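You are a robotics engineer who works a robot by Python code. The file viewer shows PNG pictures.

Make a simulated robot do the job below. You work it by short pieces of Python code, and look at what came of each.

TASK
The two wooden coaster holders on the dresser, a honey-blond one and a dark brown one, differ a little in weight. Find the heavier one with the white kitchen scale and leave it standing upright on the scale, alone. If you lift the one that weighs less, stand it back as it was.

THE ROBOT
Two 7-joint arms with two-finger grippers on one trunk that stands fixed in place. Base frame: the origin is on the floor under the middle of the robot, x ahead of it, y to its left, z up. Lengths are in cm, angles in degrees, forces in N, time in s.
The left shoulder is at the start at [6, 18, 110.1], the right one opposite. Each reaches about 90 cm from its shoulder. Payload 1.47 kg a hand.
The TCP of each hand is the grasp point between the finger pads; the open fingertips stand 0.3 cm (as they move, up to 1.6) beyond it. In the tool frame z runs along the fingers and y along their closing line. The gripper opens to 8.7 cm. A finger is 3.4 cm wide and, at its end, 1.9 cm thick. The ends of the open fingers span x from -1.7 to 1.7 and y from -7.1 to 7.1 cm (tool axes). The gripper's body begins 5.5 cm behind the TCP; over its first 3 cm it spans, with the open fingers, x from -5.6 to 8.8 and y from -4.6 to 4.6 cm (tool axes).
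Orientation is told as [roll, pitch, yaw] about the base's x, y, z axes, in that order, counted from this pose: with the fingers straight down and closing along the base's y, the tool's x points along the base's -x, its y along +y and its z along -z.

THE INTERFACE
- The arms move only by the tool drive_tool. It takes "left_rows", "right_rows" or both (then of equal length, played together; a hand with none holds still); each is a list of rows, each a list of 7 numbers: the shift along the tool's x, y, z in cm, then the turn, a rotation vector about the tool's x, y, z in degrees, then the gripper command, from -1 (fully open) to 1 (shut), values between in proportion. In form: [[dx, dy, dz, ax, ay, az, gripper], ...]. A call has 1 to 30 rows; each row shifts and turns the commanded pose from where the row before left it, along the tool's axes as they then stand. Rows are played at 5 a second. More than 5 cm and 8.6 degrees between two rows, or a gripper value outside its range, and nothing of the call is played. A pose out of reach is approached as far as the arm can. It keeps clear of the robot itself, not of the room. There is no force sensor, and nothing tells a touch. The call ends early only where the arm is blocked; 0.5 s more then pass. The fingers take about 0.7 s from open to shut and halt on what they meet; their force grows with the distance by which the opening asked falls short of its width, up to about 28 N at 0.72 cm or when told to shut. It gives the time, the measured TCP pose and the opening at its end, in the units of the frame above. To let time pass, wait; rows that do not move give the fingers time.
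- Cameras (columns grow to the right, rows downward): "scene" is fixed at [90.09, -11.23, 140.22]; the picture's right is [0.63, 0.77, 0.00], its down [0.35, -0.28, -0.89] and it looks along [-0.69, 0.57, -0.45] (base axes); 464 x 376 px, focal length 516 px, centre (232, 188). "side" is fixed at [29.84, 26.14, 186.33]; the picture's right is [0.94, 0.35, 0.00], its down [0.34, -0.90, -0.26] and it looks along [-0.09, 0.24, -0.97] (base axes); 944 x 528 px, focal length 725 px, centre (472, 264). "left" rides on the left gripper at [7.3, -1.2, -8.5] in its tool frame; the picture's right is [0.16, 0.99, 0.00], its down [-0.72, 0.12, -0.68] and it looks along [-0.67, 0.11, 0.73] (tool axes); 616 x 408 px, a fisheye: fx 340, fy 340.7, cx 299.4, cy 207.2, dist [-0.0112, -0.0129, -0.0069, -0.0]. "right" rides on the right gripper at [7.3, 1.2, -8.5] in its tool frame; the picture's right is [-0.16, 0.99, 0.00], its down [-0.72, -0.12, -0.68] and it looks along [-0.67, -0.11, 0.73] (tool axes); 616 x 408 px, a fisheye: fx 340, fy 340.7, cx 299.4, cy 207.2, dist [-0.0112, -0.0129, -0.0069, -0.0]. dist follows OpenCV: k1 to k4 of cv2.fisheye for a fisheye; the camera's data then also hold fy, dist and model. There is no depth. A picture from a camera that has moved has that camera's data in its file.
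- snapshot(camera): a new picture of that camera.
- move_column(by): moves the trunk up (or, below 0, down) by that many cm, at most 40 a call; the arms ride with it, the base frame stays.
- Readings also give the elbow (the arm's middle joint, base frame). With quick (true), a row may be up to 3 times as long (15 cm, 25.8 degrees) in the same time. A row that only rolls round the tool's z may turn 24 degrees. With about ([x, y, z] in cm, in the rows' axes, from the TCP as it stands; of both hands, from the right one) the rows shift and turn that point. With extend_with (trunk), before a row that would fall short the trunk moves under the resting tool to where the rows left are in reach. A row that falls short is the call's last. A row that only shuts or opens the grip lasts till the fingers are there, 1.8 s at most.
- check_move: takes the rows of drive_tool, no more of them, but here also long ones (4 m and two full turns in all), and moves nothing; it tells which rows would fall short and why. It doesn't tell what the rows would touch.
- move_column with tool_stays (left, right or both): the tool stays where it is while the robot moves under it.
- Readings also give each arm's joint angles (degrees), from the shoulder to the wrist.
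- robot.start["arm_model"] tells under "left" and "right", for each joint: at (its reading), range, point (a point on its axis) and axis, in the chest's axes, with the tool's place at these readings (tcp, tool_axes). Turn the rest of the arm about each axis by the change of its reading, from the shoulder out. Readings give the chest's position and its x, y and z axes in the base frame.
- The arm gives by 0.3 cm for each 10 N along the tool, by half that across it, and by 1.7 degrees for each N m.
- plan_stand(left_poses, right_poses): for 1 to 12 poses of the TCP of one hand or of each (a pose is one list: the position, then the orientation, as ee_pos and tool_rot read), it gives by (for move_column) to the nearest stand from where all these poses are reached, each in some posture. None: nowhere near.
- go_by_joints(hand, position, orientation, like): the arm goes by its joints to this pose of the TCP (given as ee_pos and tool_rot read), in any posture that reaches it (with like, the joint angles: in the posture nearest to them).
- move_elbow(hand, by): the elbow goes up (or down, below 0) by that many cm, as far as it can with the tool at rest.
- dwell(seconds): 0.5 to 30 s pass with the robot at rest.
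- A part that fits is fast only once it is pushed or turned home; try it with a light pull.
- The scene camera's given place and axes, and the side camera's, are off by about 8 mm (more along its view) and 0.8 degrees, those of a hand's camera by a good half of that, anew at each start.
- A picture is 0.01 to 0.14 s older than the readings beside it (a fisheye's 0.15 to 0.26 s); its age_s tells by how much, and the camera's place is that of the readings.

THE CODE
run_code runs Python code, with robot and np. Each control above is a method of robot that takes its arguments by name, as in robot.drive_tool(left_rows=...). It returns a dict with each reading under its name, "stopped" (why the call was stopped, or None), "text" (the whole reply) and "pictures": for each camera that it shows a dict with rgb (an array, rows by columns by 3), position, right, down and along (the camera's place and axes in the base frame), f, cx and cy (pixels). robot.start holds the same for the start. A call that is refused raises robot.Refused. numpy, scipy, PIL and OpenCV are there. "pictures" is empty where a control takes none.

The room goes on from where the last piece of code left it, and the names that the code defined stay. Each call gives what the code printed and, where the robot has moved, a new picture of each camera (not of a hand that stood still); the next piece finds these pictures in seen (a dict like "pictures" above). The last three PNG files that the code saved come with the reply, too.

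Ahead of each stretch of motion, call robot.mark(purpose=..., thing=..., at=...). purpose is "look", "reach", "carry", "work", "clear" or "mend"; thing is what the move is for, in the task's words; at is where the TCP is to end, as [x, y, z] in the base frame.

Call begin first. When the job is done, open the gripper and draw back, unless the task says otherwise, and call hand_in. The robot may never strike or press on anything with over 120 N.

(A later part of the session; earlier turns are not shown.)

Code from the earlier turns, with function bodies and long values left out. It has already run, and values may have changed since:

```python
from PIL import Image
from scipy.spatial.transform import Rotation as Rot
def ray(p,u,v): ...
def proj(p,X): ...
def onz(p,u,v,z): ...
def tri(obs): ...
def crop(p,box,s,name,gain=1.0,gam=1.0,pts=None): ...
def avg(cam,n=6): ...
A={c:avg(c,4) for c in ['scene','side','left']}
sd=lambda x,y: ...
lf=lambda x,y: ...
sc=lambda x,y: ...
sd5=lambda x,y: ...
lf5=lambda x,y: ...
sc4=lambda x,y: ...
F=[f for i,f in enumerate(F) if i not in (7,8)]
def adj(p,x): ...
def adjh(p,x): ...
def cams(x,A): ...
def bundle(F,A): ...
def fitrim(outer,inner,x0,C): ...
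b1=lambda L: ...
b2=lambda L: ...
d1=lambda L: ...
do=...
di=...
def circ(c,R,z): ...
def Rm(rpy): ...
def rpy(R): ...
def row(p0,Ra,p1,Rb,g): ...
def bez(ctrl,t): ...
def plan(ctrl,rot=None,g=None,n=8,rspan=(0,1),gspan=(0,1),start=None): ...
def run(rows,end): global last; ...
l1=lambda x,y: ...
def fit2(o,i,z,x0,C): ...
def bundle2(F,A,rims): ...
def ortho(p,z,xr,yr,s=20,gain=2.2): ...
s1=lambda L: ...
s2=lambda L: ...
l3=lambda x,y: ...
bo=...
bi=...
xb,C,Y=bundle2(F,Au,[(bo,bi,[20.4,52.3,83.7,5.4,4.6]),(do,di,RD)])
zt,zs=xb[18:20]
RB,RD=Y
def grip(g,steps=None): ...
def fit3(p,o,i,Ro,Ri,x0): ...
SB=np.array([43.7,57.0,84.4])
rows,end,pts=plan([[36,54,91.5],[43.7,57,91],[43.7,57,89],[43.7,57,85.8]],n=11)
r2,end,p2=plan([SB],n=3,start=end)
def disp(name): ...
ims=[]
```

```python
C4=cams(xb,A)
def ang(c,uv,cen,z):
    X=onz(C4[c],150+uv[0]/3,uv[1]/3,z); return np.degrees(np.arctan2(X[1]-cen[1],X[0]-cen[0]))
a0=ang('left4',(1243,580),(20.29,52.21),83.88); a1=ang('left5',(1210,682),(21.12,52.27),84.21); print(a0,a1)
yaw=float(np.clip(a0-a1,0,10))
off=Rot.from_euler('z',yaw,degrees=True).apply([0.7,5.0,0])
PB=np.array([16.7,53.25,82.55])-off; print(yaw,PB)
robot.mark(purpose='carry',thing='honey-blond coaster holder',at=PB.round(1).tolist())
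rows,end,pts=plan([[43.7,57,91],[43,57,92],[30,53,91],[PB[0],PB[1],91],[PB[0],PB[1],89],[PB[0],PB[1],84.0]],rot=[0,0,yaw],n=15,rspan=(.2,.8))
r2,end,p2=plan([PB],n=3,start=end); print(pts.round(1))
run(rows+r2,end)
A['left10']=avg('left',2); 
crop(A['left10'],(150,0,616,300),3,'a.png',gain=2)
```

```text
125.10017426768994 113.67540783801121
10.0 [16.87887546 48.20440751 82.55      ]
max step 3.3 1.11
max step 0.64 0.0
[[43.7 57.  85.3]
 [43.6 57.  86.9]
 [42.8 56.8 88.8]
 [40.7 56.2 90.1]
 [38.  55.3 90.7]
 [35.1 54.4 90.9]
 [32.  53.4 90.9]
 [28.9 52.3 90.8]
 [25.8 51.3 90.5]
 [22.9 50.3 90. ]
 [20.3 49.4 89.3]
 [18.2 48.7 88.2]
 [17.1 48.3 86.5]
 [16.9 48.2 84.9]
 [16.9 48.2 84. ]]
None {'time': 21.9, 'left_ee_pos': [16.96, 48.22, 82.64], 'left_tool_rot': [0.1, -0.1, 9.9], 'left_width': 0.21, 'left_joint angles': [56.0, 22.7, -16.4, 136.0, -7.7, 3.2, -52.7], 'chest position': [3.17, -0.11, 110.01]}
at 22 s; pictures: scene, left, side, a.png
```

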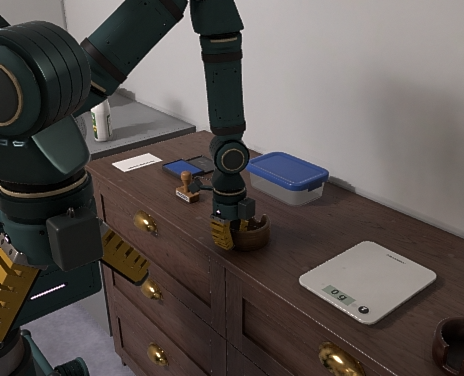

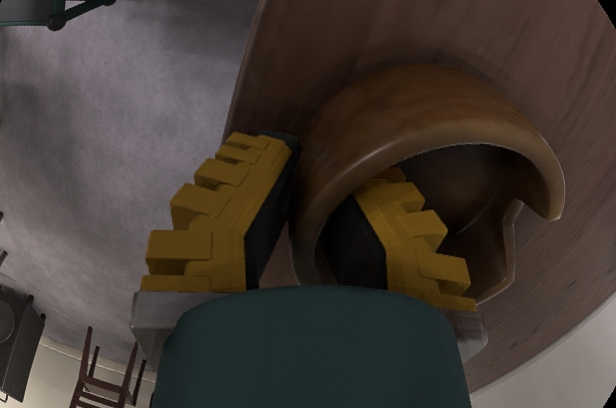

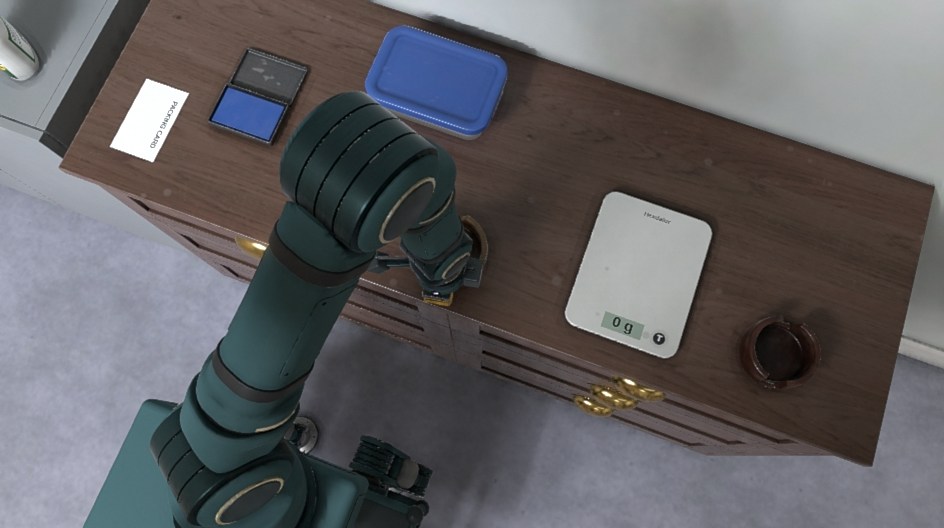

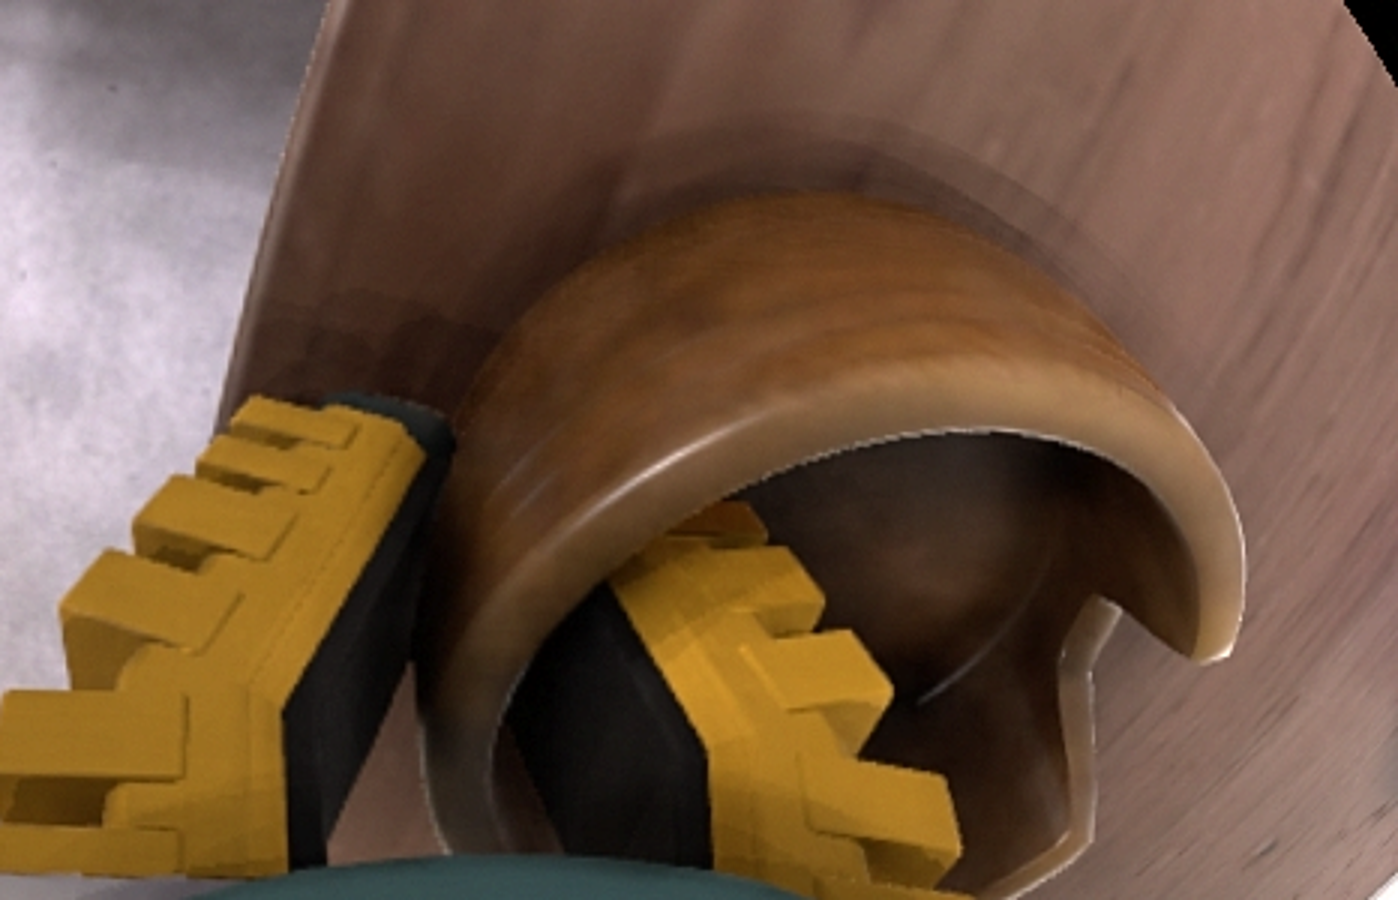

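```python
yawD=-75
GD=np.array([RD[0]+4.53*np.cos(np.radians(195)),RD[1]+4.53*np.sin(np.radians(195)),82.4]); print(GD)
robot.mark(purpose='clear',thing='honey-blond coaster holder',at=[PB[0],PB[1],88])
grip(0.2,[0.6,0.2])
rows,end,pts=plan([[PB[0],PB[1],92],[PB[0],PB[1],94],[PB[0]+2,PB[1],94],[50,53,94],[GD[0],GD[1],93],[GD[0],GD[1],89]],rot=[0,0,yawD],n=18,rspan=(.22,.92))
print(pts.round(1))
ck=robot.check_move(left_rows=rows)['text']; print(ck)
if 'every row is in reach' in ck:
    robot.mark(purpose='reach',thing='dark brown coaster holder',at=GD.round(1).tolist())
    run(rows,end)
    robot.dwell(seconds=0.5)
    A['left11']=avg('left',2); C4=cams(xb,A)
    crop(A['left11'],(150,0,616,300),3,'a.png',gain=2.5,pts=proj(C4['left11'],np.r_[circ(RD,RD[3],RD[2]),circ(RD,RD[4],RD[2])]))
```

```text
[62.36309111 54.50201829 82.4       ]
None {'time': 23.2, 'left_ee_pos': [16.79, 48.22, 82.48], 'left_tool_rot': [0.1, -0.1, 9.9], 'left_width': 3.61, 'left_joint angles': [56.0, 22.8, -16.5, 136.1, -7.7, 2.9, -52.7], 'chest position': [3.17, -0.08, 110.0]}
max step 4.19 6.75
[[16.9 48.2 83.7]
 [16.9 48.2 85.5]
 [17.  48.2 87.9]
 [17.9 48.3 90.6]
 [20.6 48.7 92.4]
 [24.2 49.2 93.1]
 [28.1 49.7 93.4]
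 [32.2 50.3 93.5]
 [36.3 50.9 93.5]
 [40.5 51.5 93.4]
 [44.5 52.  93.2]
 [48.4 52.6 93. ]
 [52.1 53.1 92.7]
 [55.3 53.6 92.2]
 [58.2 53.9 91.7]
 [60.4 54.3 91. ]
 [62.  54.5 90. ]
 [62.4 54.5 89. ]]
every row is in reach
None {'time': 27.2, 'left_ee_pos': [62.42, 54.41, 88.82], 'left_tool_rot': [0.0, 0.1, -74.9], 'left_width': 3.61, 'left_joint angles': [32.7, 58.5, 2.5, 46.7, -21.1, 65.4, -99.4], 'chest position': [3.18, -0.08, 110.0]}
at 28 s; pictures: scene, left, side, a.png
```

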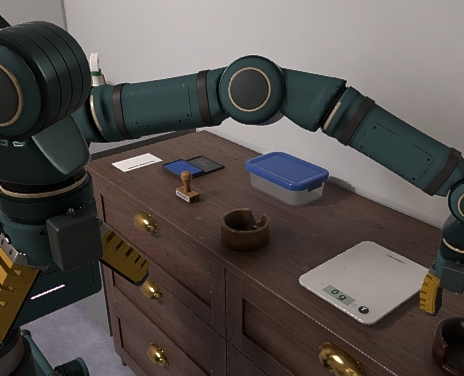

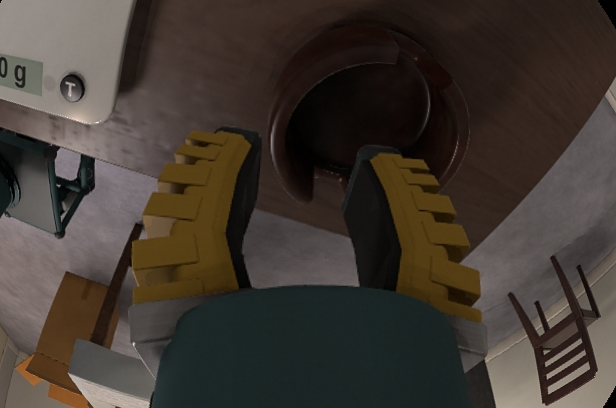

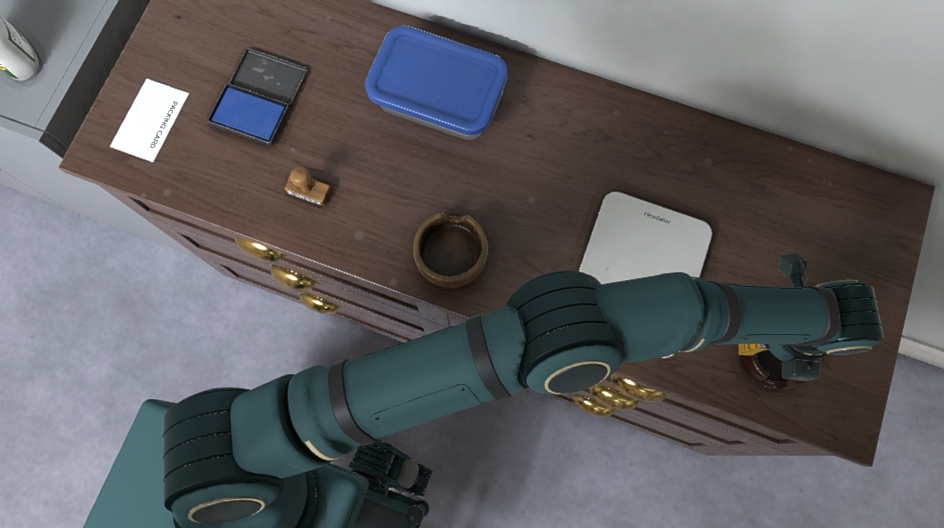

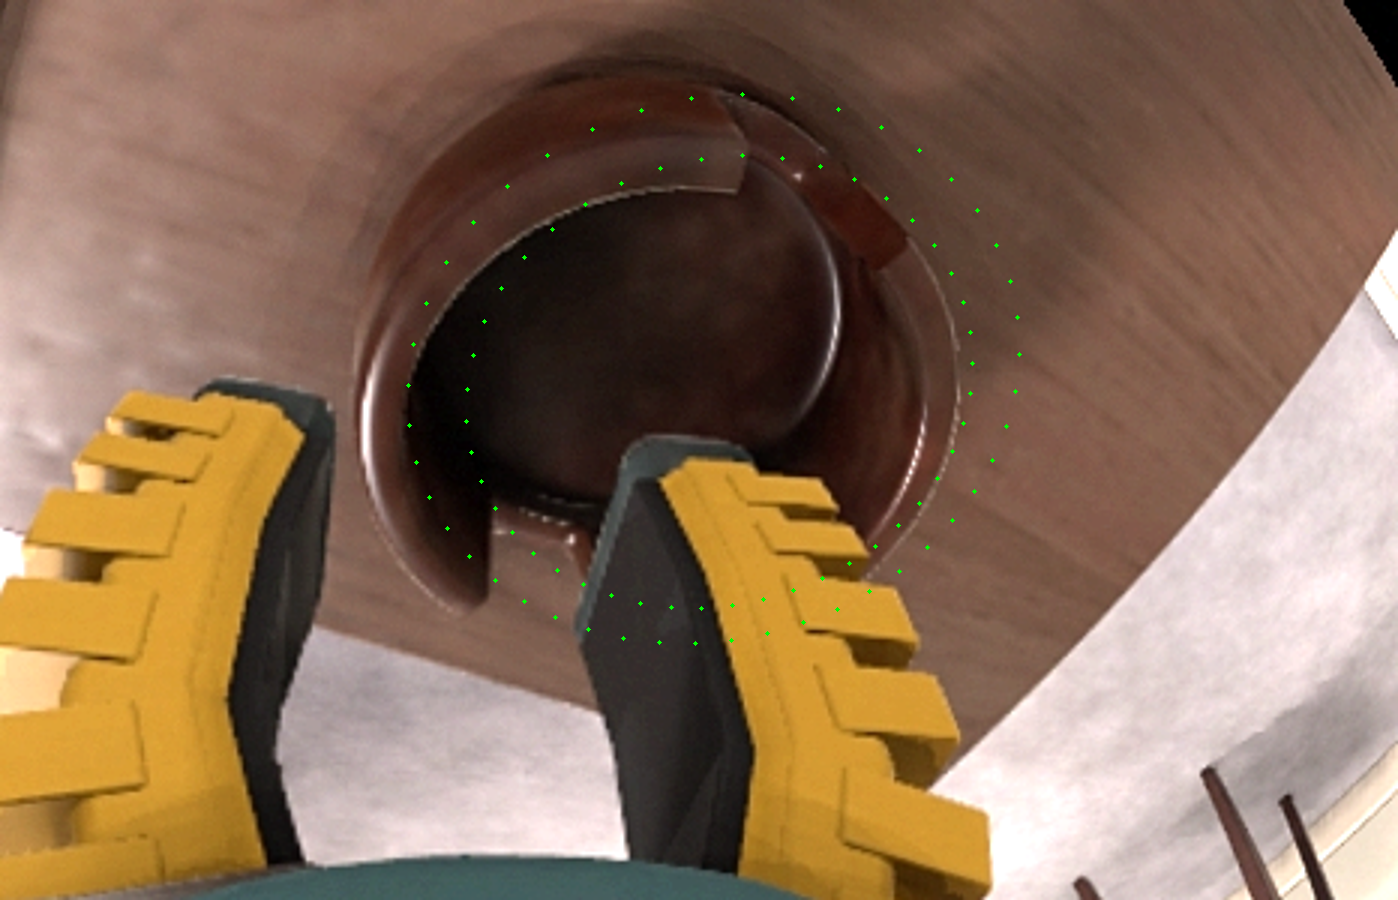

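```python
l11=lambda x,y:('left11',150+x/3,y/3)
ho=[(362,420),(375,510),(430,585),(915,248),(950,320),(959,400),(935,490),(880,565),(700,132),(600,145),(490,195),(400,300)]
hi=[(405,420),(425,345),(490,260),(570,210),(660,188),(735,190),(880,272),(915,340),(922,420),(895,505),(420,500),(460,570)]
print(fit2([l11(*q) for q in ho],[l11(*q) for q in hi],83.8,[66,55,5,4],C4))
print('T',onz(C4['left11'],72,88,zs))
crop(A['left11'],(0,0,200,140),6,'a.png',gain=1.4)
crop(A['left8'],(100,20,400,220),4,'b.png',gain=1.4)
s=seen['scene']['rgb'][306:376,414:464]; Image.fromarray(np.clip(np.hstack([s,A['scene']['rgb'][306:376,414:464]])*2.8,0,255).astype(np.uint8)).resize((1000,700),Image.BICUBIC).save('c.png')
```

```text
83.8 [66.18 54.76  5.04  4.34] 0.042
[66.17926499 54.76116161  5.04459015  4.33673431]
T [49.3624967  50.76710186 81.11828254]
at 28 s; pictures: a.png, b.png, c.png
```

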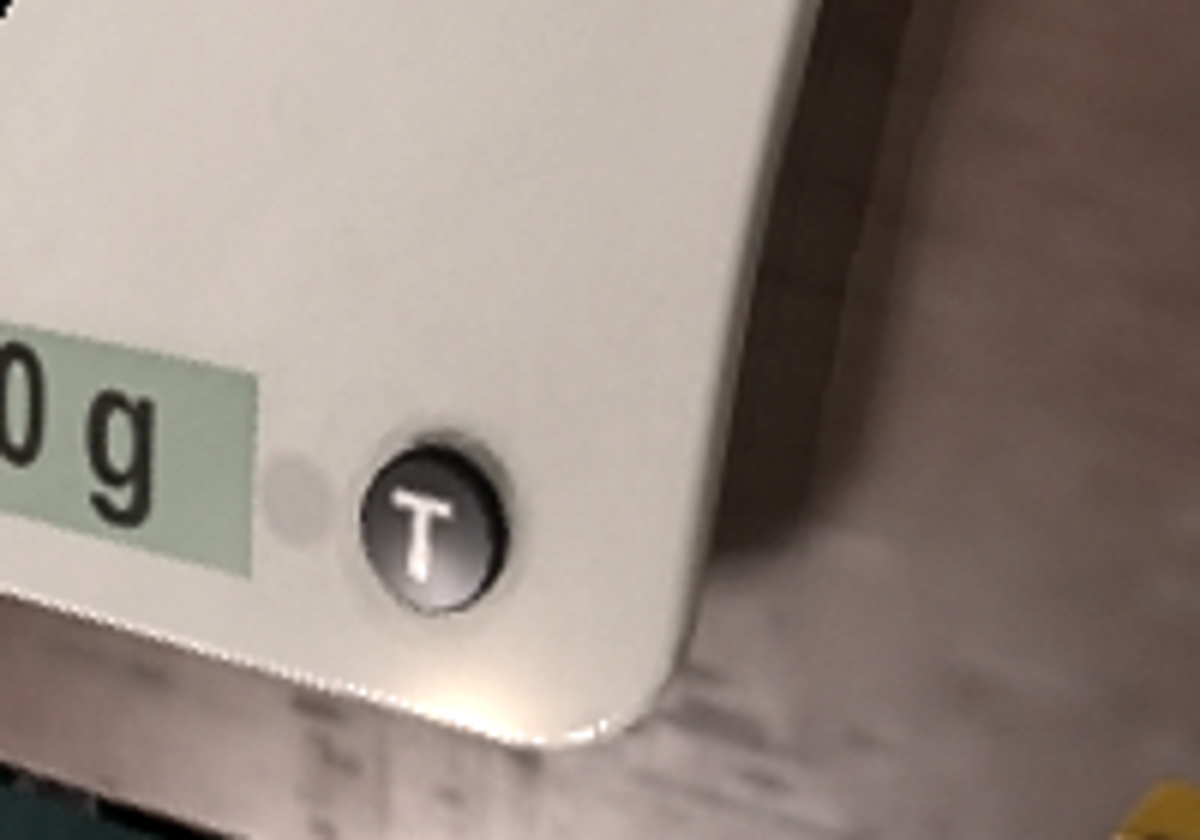

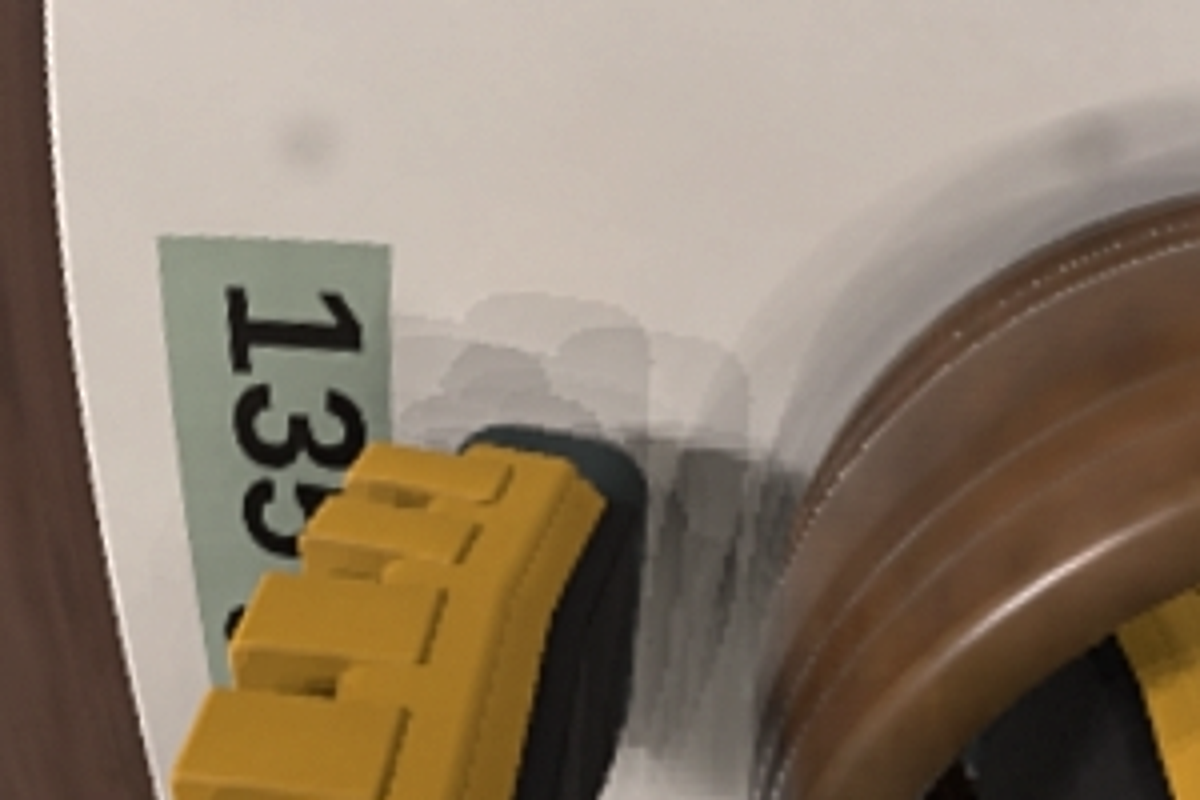

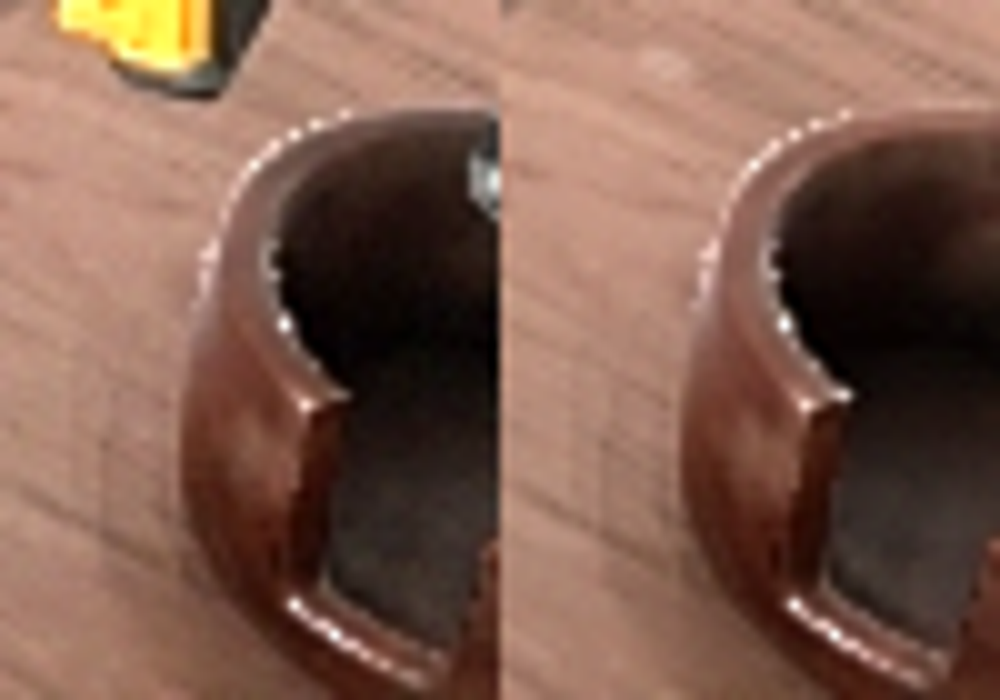

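```python
l8=lambda x,y:('left8',100+x/4,20+y/4)
F2=[(k,list(o)) for k,o in F]
F2[7]=('x',F2[7][1]+[('left11',430/6,533/6)])
F2[8][1].append(l8(1088,148));F2[9][1].append(l8(308,146));F2[10][1].append(l8(391,244));F2[13][1].append(l8(157,235))
F2[11][1].append(('left11',259/6,375/6));F2[12][1].append(('left11',249/6,579/6))
Au={k:A[k] for k in('scene','side','left','scene3','side3','left3','left8','left11')}
xb,C,Y=bundle2(F2,Au,[(bo,bi,RB),(do+[l11(*q) for q in ho],di+[l11(*q) for q in hi],RD)]); zt,zs=xb[18:20]; RB,RD=Y
C4=cams(xb,A); e=fit2([l11(*q) for q in ho],[l11(*q) for q in hi],RD[2],[66,55,5,4],C4)
crop(A['left11'],(150,0,616,300),3,'a.png',gain=2.5,pts=proj(C4['left11'],np.r_[circ(e,e[2],RD[2]),circ(e,e[3],RD[2]),[np.array(robot.dwell(seconds=.5)['left_ee_pos'])+Rm([0,0,-74.9])@[a,b,1.3] for a in(-1.7,1.7) for b in(-1.82,1.82)][:]]))
```

```text
rms 0.65 zt,zs [79.42 81.31] [0.3  0.29]
[-0.81  0.28 -0.61 -0.05  0.54 -0.46 -0.12  0.76 -0.37 -0.44 -0.11 -0.11
 -0.14 -0.15 -0.47  0.02 -0.2   0.46]
[[19.91 51.87 84.14  5.4   4.56]
 [66.05 55.23 83.99  5.06  4.25]] [0.14 0.14 0.29 0.03 0.03 0.14 0.14 0.29 0.03 0.03]
T [49.41 51.3  81.42]
83.98584916706889 [66.02 55.16  5.01  4.3 ] 0.041
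at 30 s; pictures: scene, side, a.png
```

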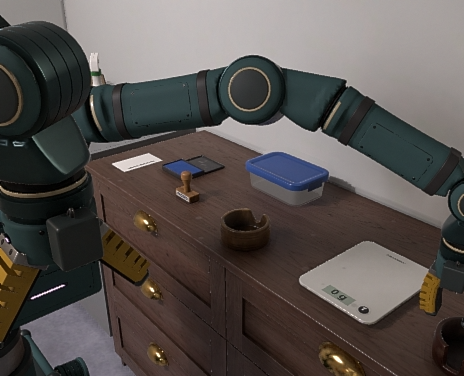

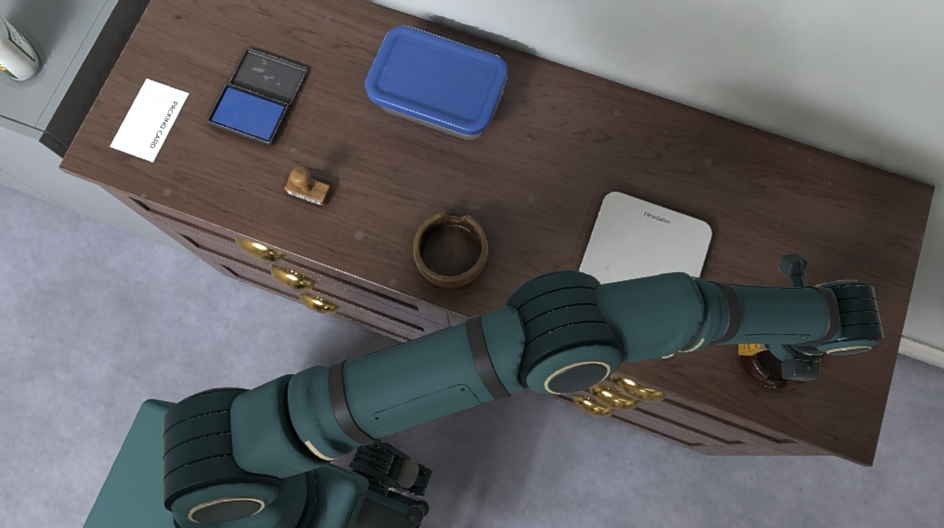

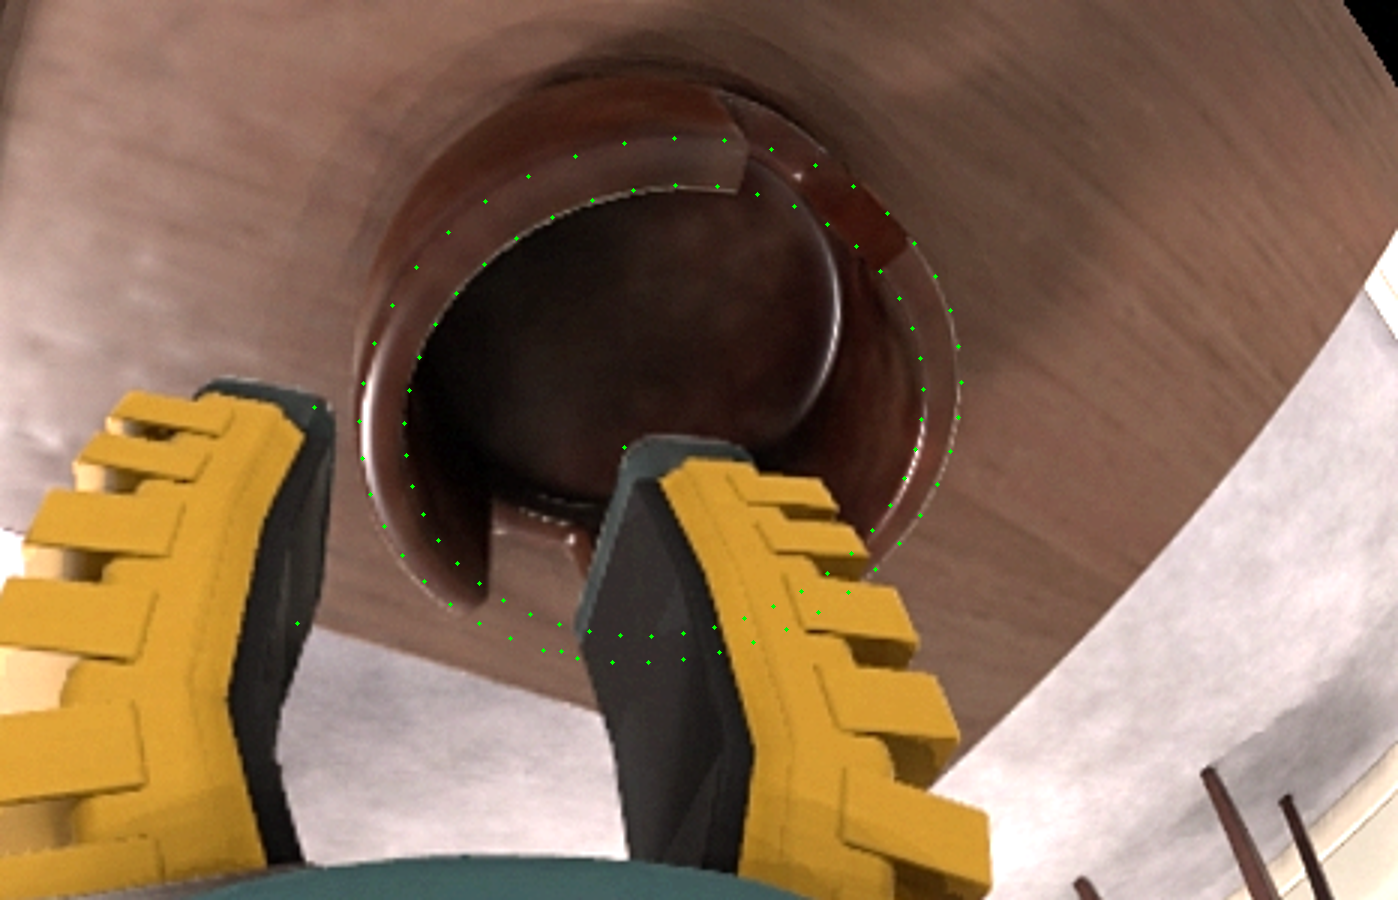

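```python
GD=np.array([61.6,54.25,82.65])
robot.mark(purpose='reach',thing='dark brown coaster holder',at=GD.tolist())
rows,end,pts=plan([[GD[0],GD[1],87.5],[GD[0],GD[1],86],GD],n=6)
run(rows,end)
A['left12']=avg('left',2); C4=cams(xb,A)
crop(A['left12'],(150,0,616,300),3,'a.png',gain=2.5,pts=proj(C4['left12'],np.r_[circ(RD,RD[3],RD[2]),circ(RD,RD[4],RD[2])]))
```

```text
max step 1.44 0.0
None {'time': 31.3, 'left_ee_pos': [61.68, 54.32, 82.59], 'left_tool_rot': [0.0, 0.1, -74.8], 'left_width': 3.61, 'left_joint angles': [34.4, 62.9, 2.0, 48.4, -21.6, 59.2, -99.0], 'chest position': [3.17, -0.08, 110.0]}
at 31 s; pictures: scene, left, side, a.png
```

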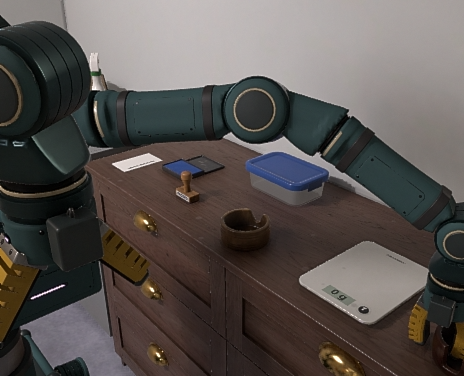

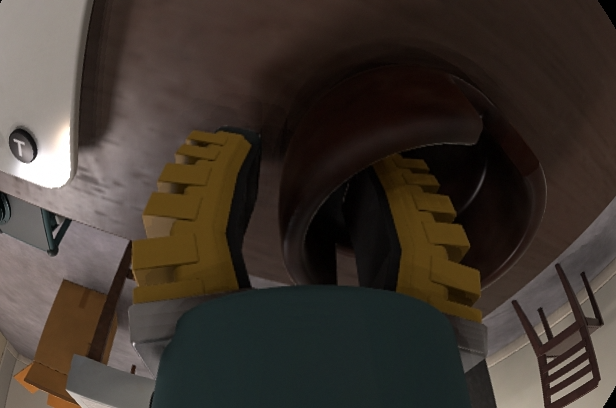

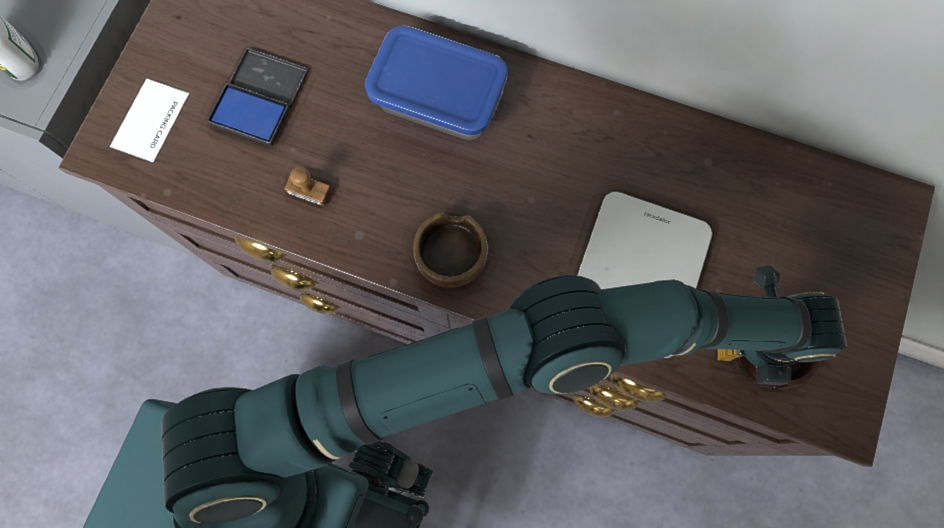

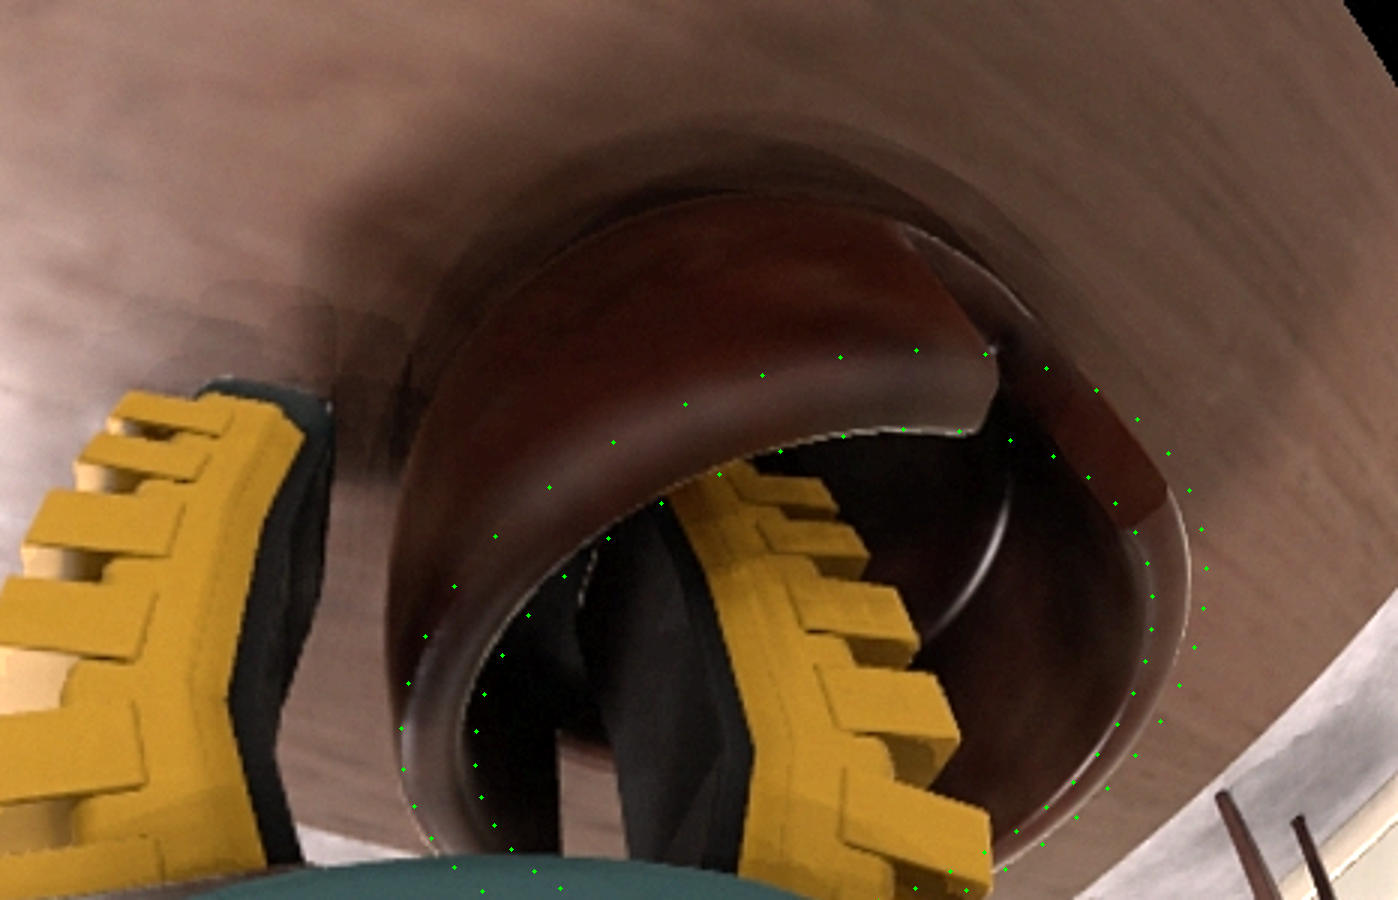

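```python
grip(1.0,[0.6,1.0])
A['left13']=avg('left',2)
crop(A['left13'],(150,0,616,300),3,'a.png',gain=2.5)
```

```text
None {'time': 32.5, 'left_ee_pos': [61.59, 54.24, 82.67], 'left_tool_rot': [0.1, 0.1, -74.9], 'left_width': 0.22, 'left_joint angles': [34.3, 62.7, 2.1, 48.4, -21.6, 59.1, -99.0], 'chest position': [3.15, -0.09, 110.01]}
at 33 s; pictures: scene, left, side, a.png
```

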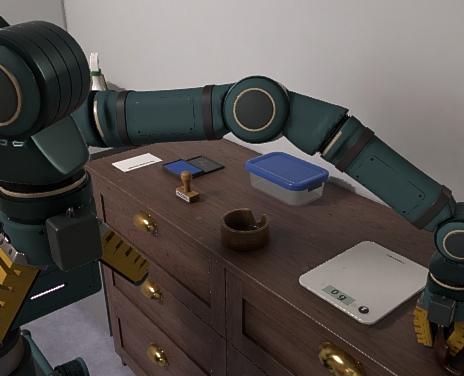

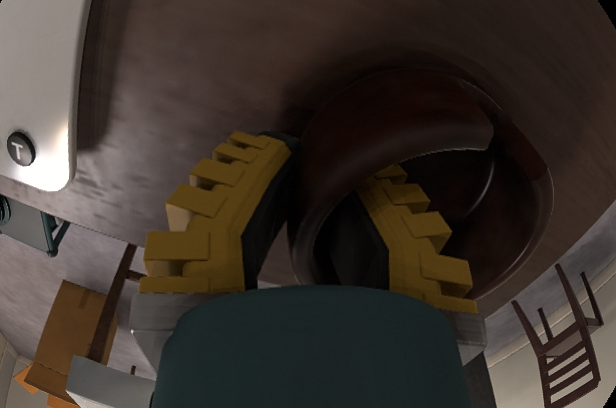

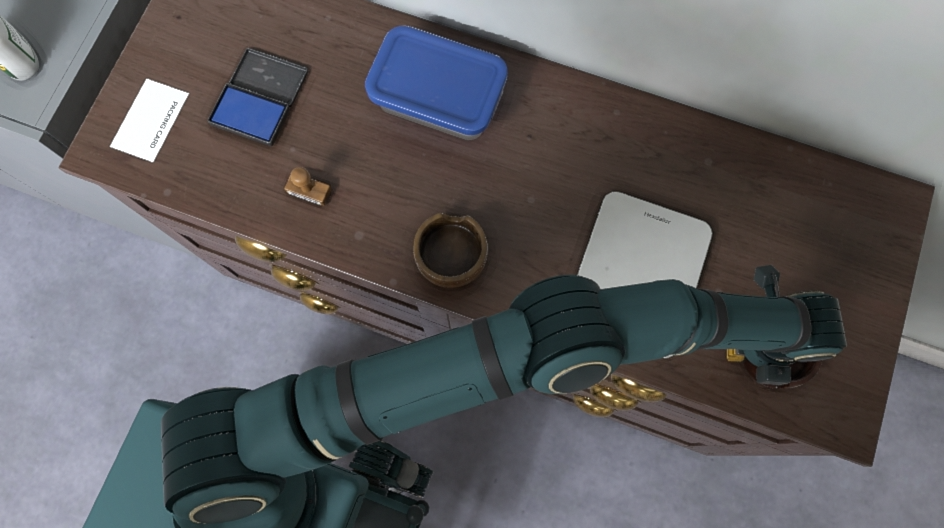

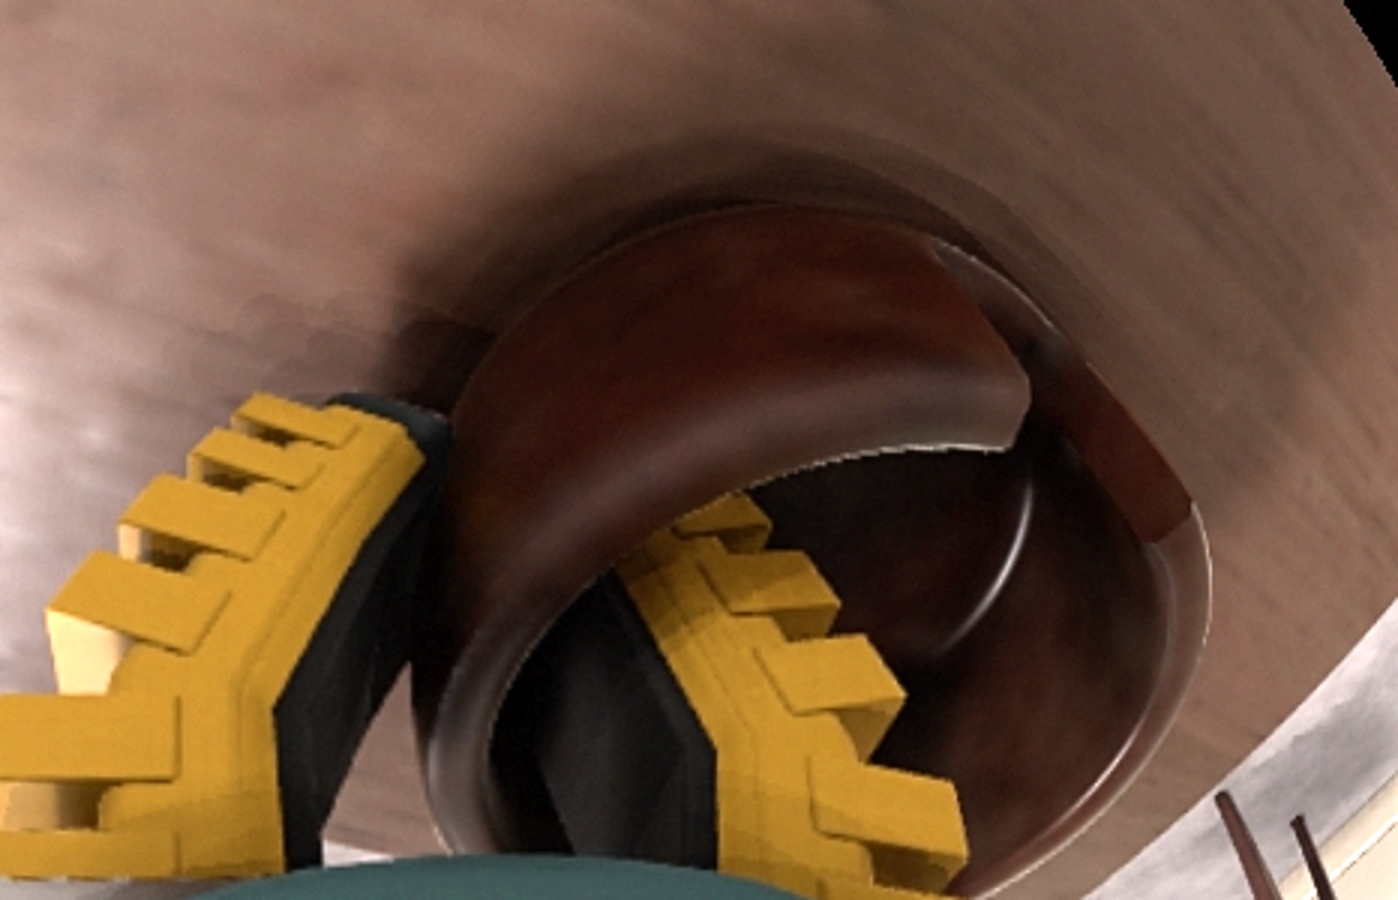

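```python
SD=np.array([39.3,60.5,84.55])
robot.mark(purpose='carry',thing='dark brown coaster holder',at=SD.tolist())
rows,end,pts=plan([[GD[0],GD[1],91],[GD[0],GD[1],93],[52,57,92],[SD[0],SD[1],92],[SD[0],SD[1],90],[SD[0],SD[1],86.1]],n=15)
r2,end,p2=plan([SD],n=3,start=end); print(pts.round(1))
ck=robot.check_move(left_rows=rows+r2)['text']; print(ck)
if 'every row is in reach' in ck:
    run(rows+r2,end)
    A['left14']=avg('left',2)
    crop(A['left14'],(150,0,616,300),3,'a.png',gain=1.5)
```

```text
max step 2.97 0.0
max step 0.69 0.0
[[61.6 54.3 83.5]
 [61.6 54.3 84.9]
 [61.4 54.3 86.8]
 [60.7 54.5 88.9]
 [58.9 55.  90.6]
 [56.3 55.7 91.4]
 [53.5 56.5 91.7]
 [50.7 57.3 91.7]
 [47.9 58.1 91.5]
 [45.2 58.9 91.2]
 [42.8 59.5 90.6]
 [40.8 60.1 89.7]
 [39.6 60.4 88.3]
 [39.3 60.5 86.9]
 [39.3 60.5 86.1]]
every row is in reach
None {'time': 36.7, 'left_ee_pos': [39.4, 60.49, 84.54], 'left_tool_rot': [0.1, 0.1, -74.8], 'left_width': 0.0, 'left_joint angles': [52.3, 37.5, 1.0, 91.0, -21.4, 37.4, -111.1], 'chest position': [3.16, -0.1, 110.01]}
at 37 s; pictures: scene, left, side, a.png
```

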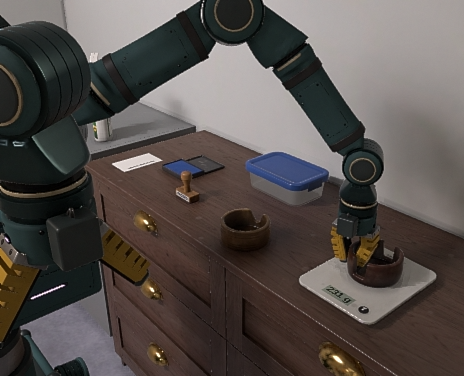

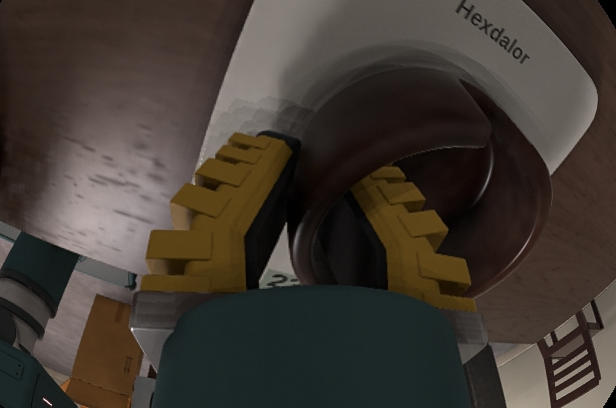

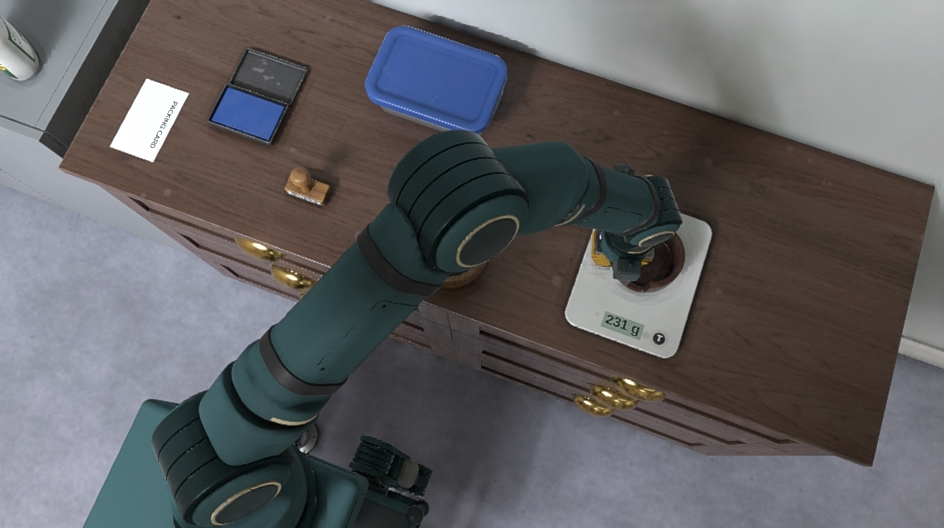

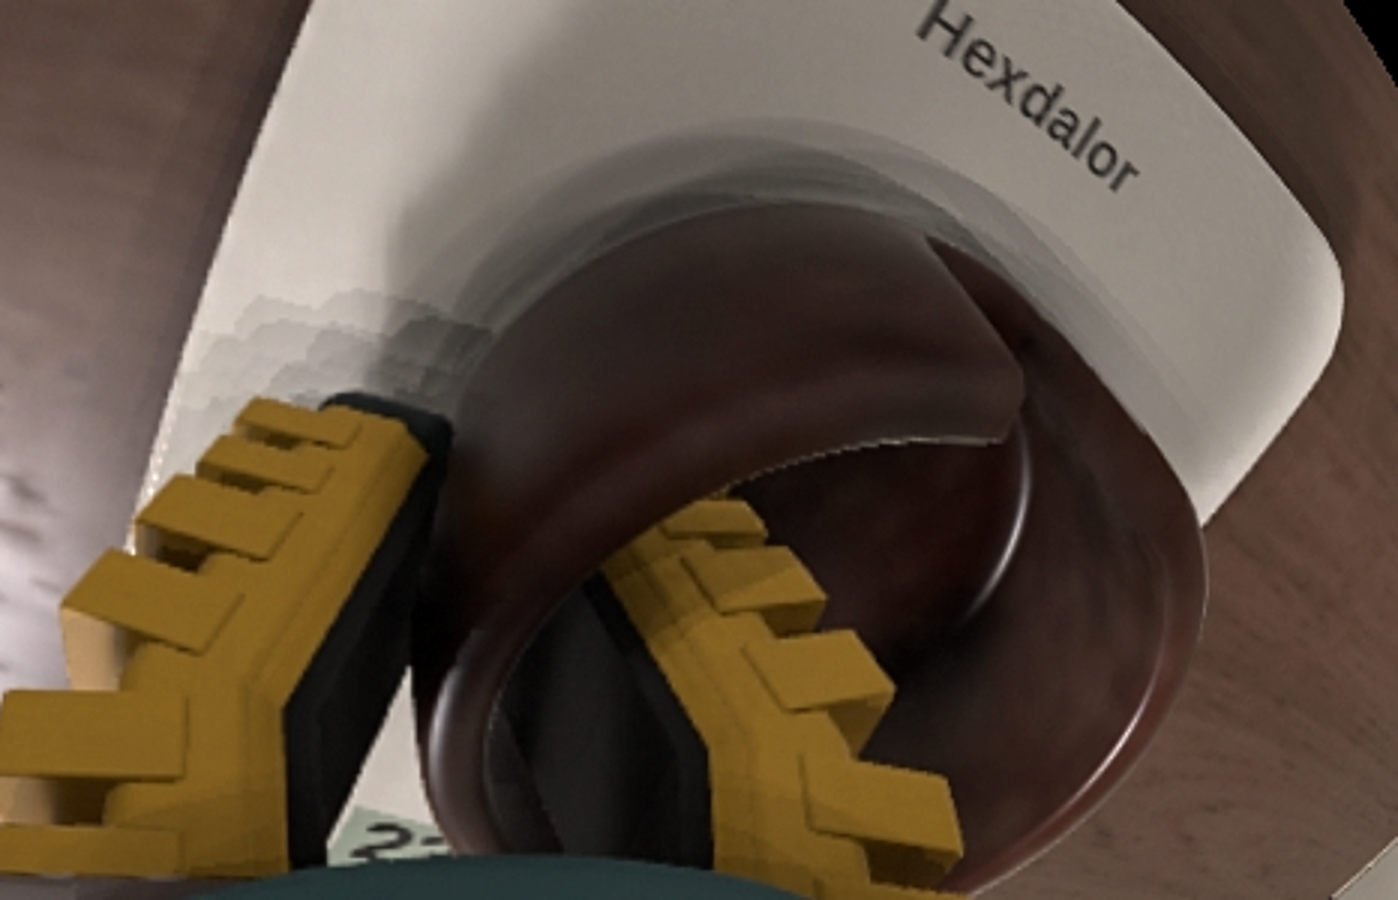

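```python
robot.mark(purpose='clear',thing='dark brown coaster holder',at=SD.tolist())
grip(0.2,[0.6,0.2])
ims=[]
for k in range(3):
    r=robot.dwell(seconds=0.8); ims.append(disp(''))
Image.fromarray(np.hstack(ims)).save('b.png')
A['left15']=avg('left',2); 
crop(A['left15'],(150,0,616,300),3,'a.png',gain=1.5)
```

```text
None {'time': 37.9, 'left_ee_pos': [39.39, 60.49, 84.53], 'left_tool_rot': [0.1, 0.1, -74.8], 'left_width': 3.65, 'left_joint angles': [52.3, 37.5, 1.0, 91.1, -21.4, 37.3, -111.1], 'chest position': [3.17, -0.08, 110.0]}
at 40 s; pictures: scene, left, side, b.png, a.png
```

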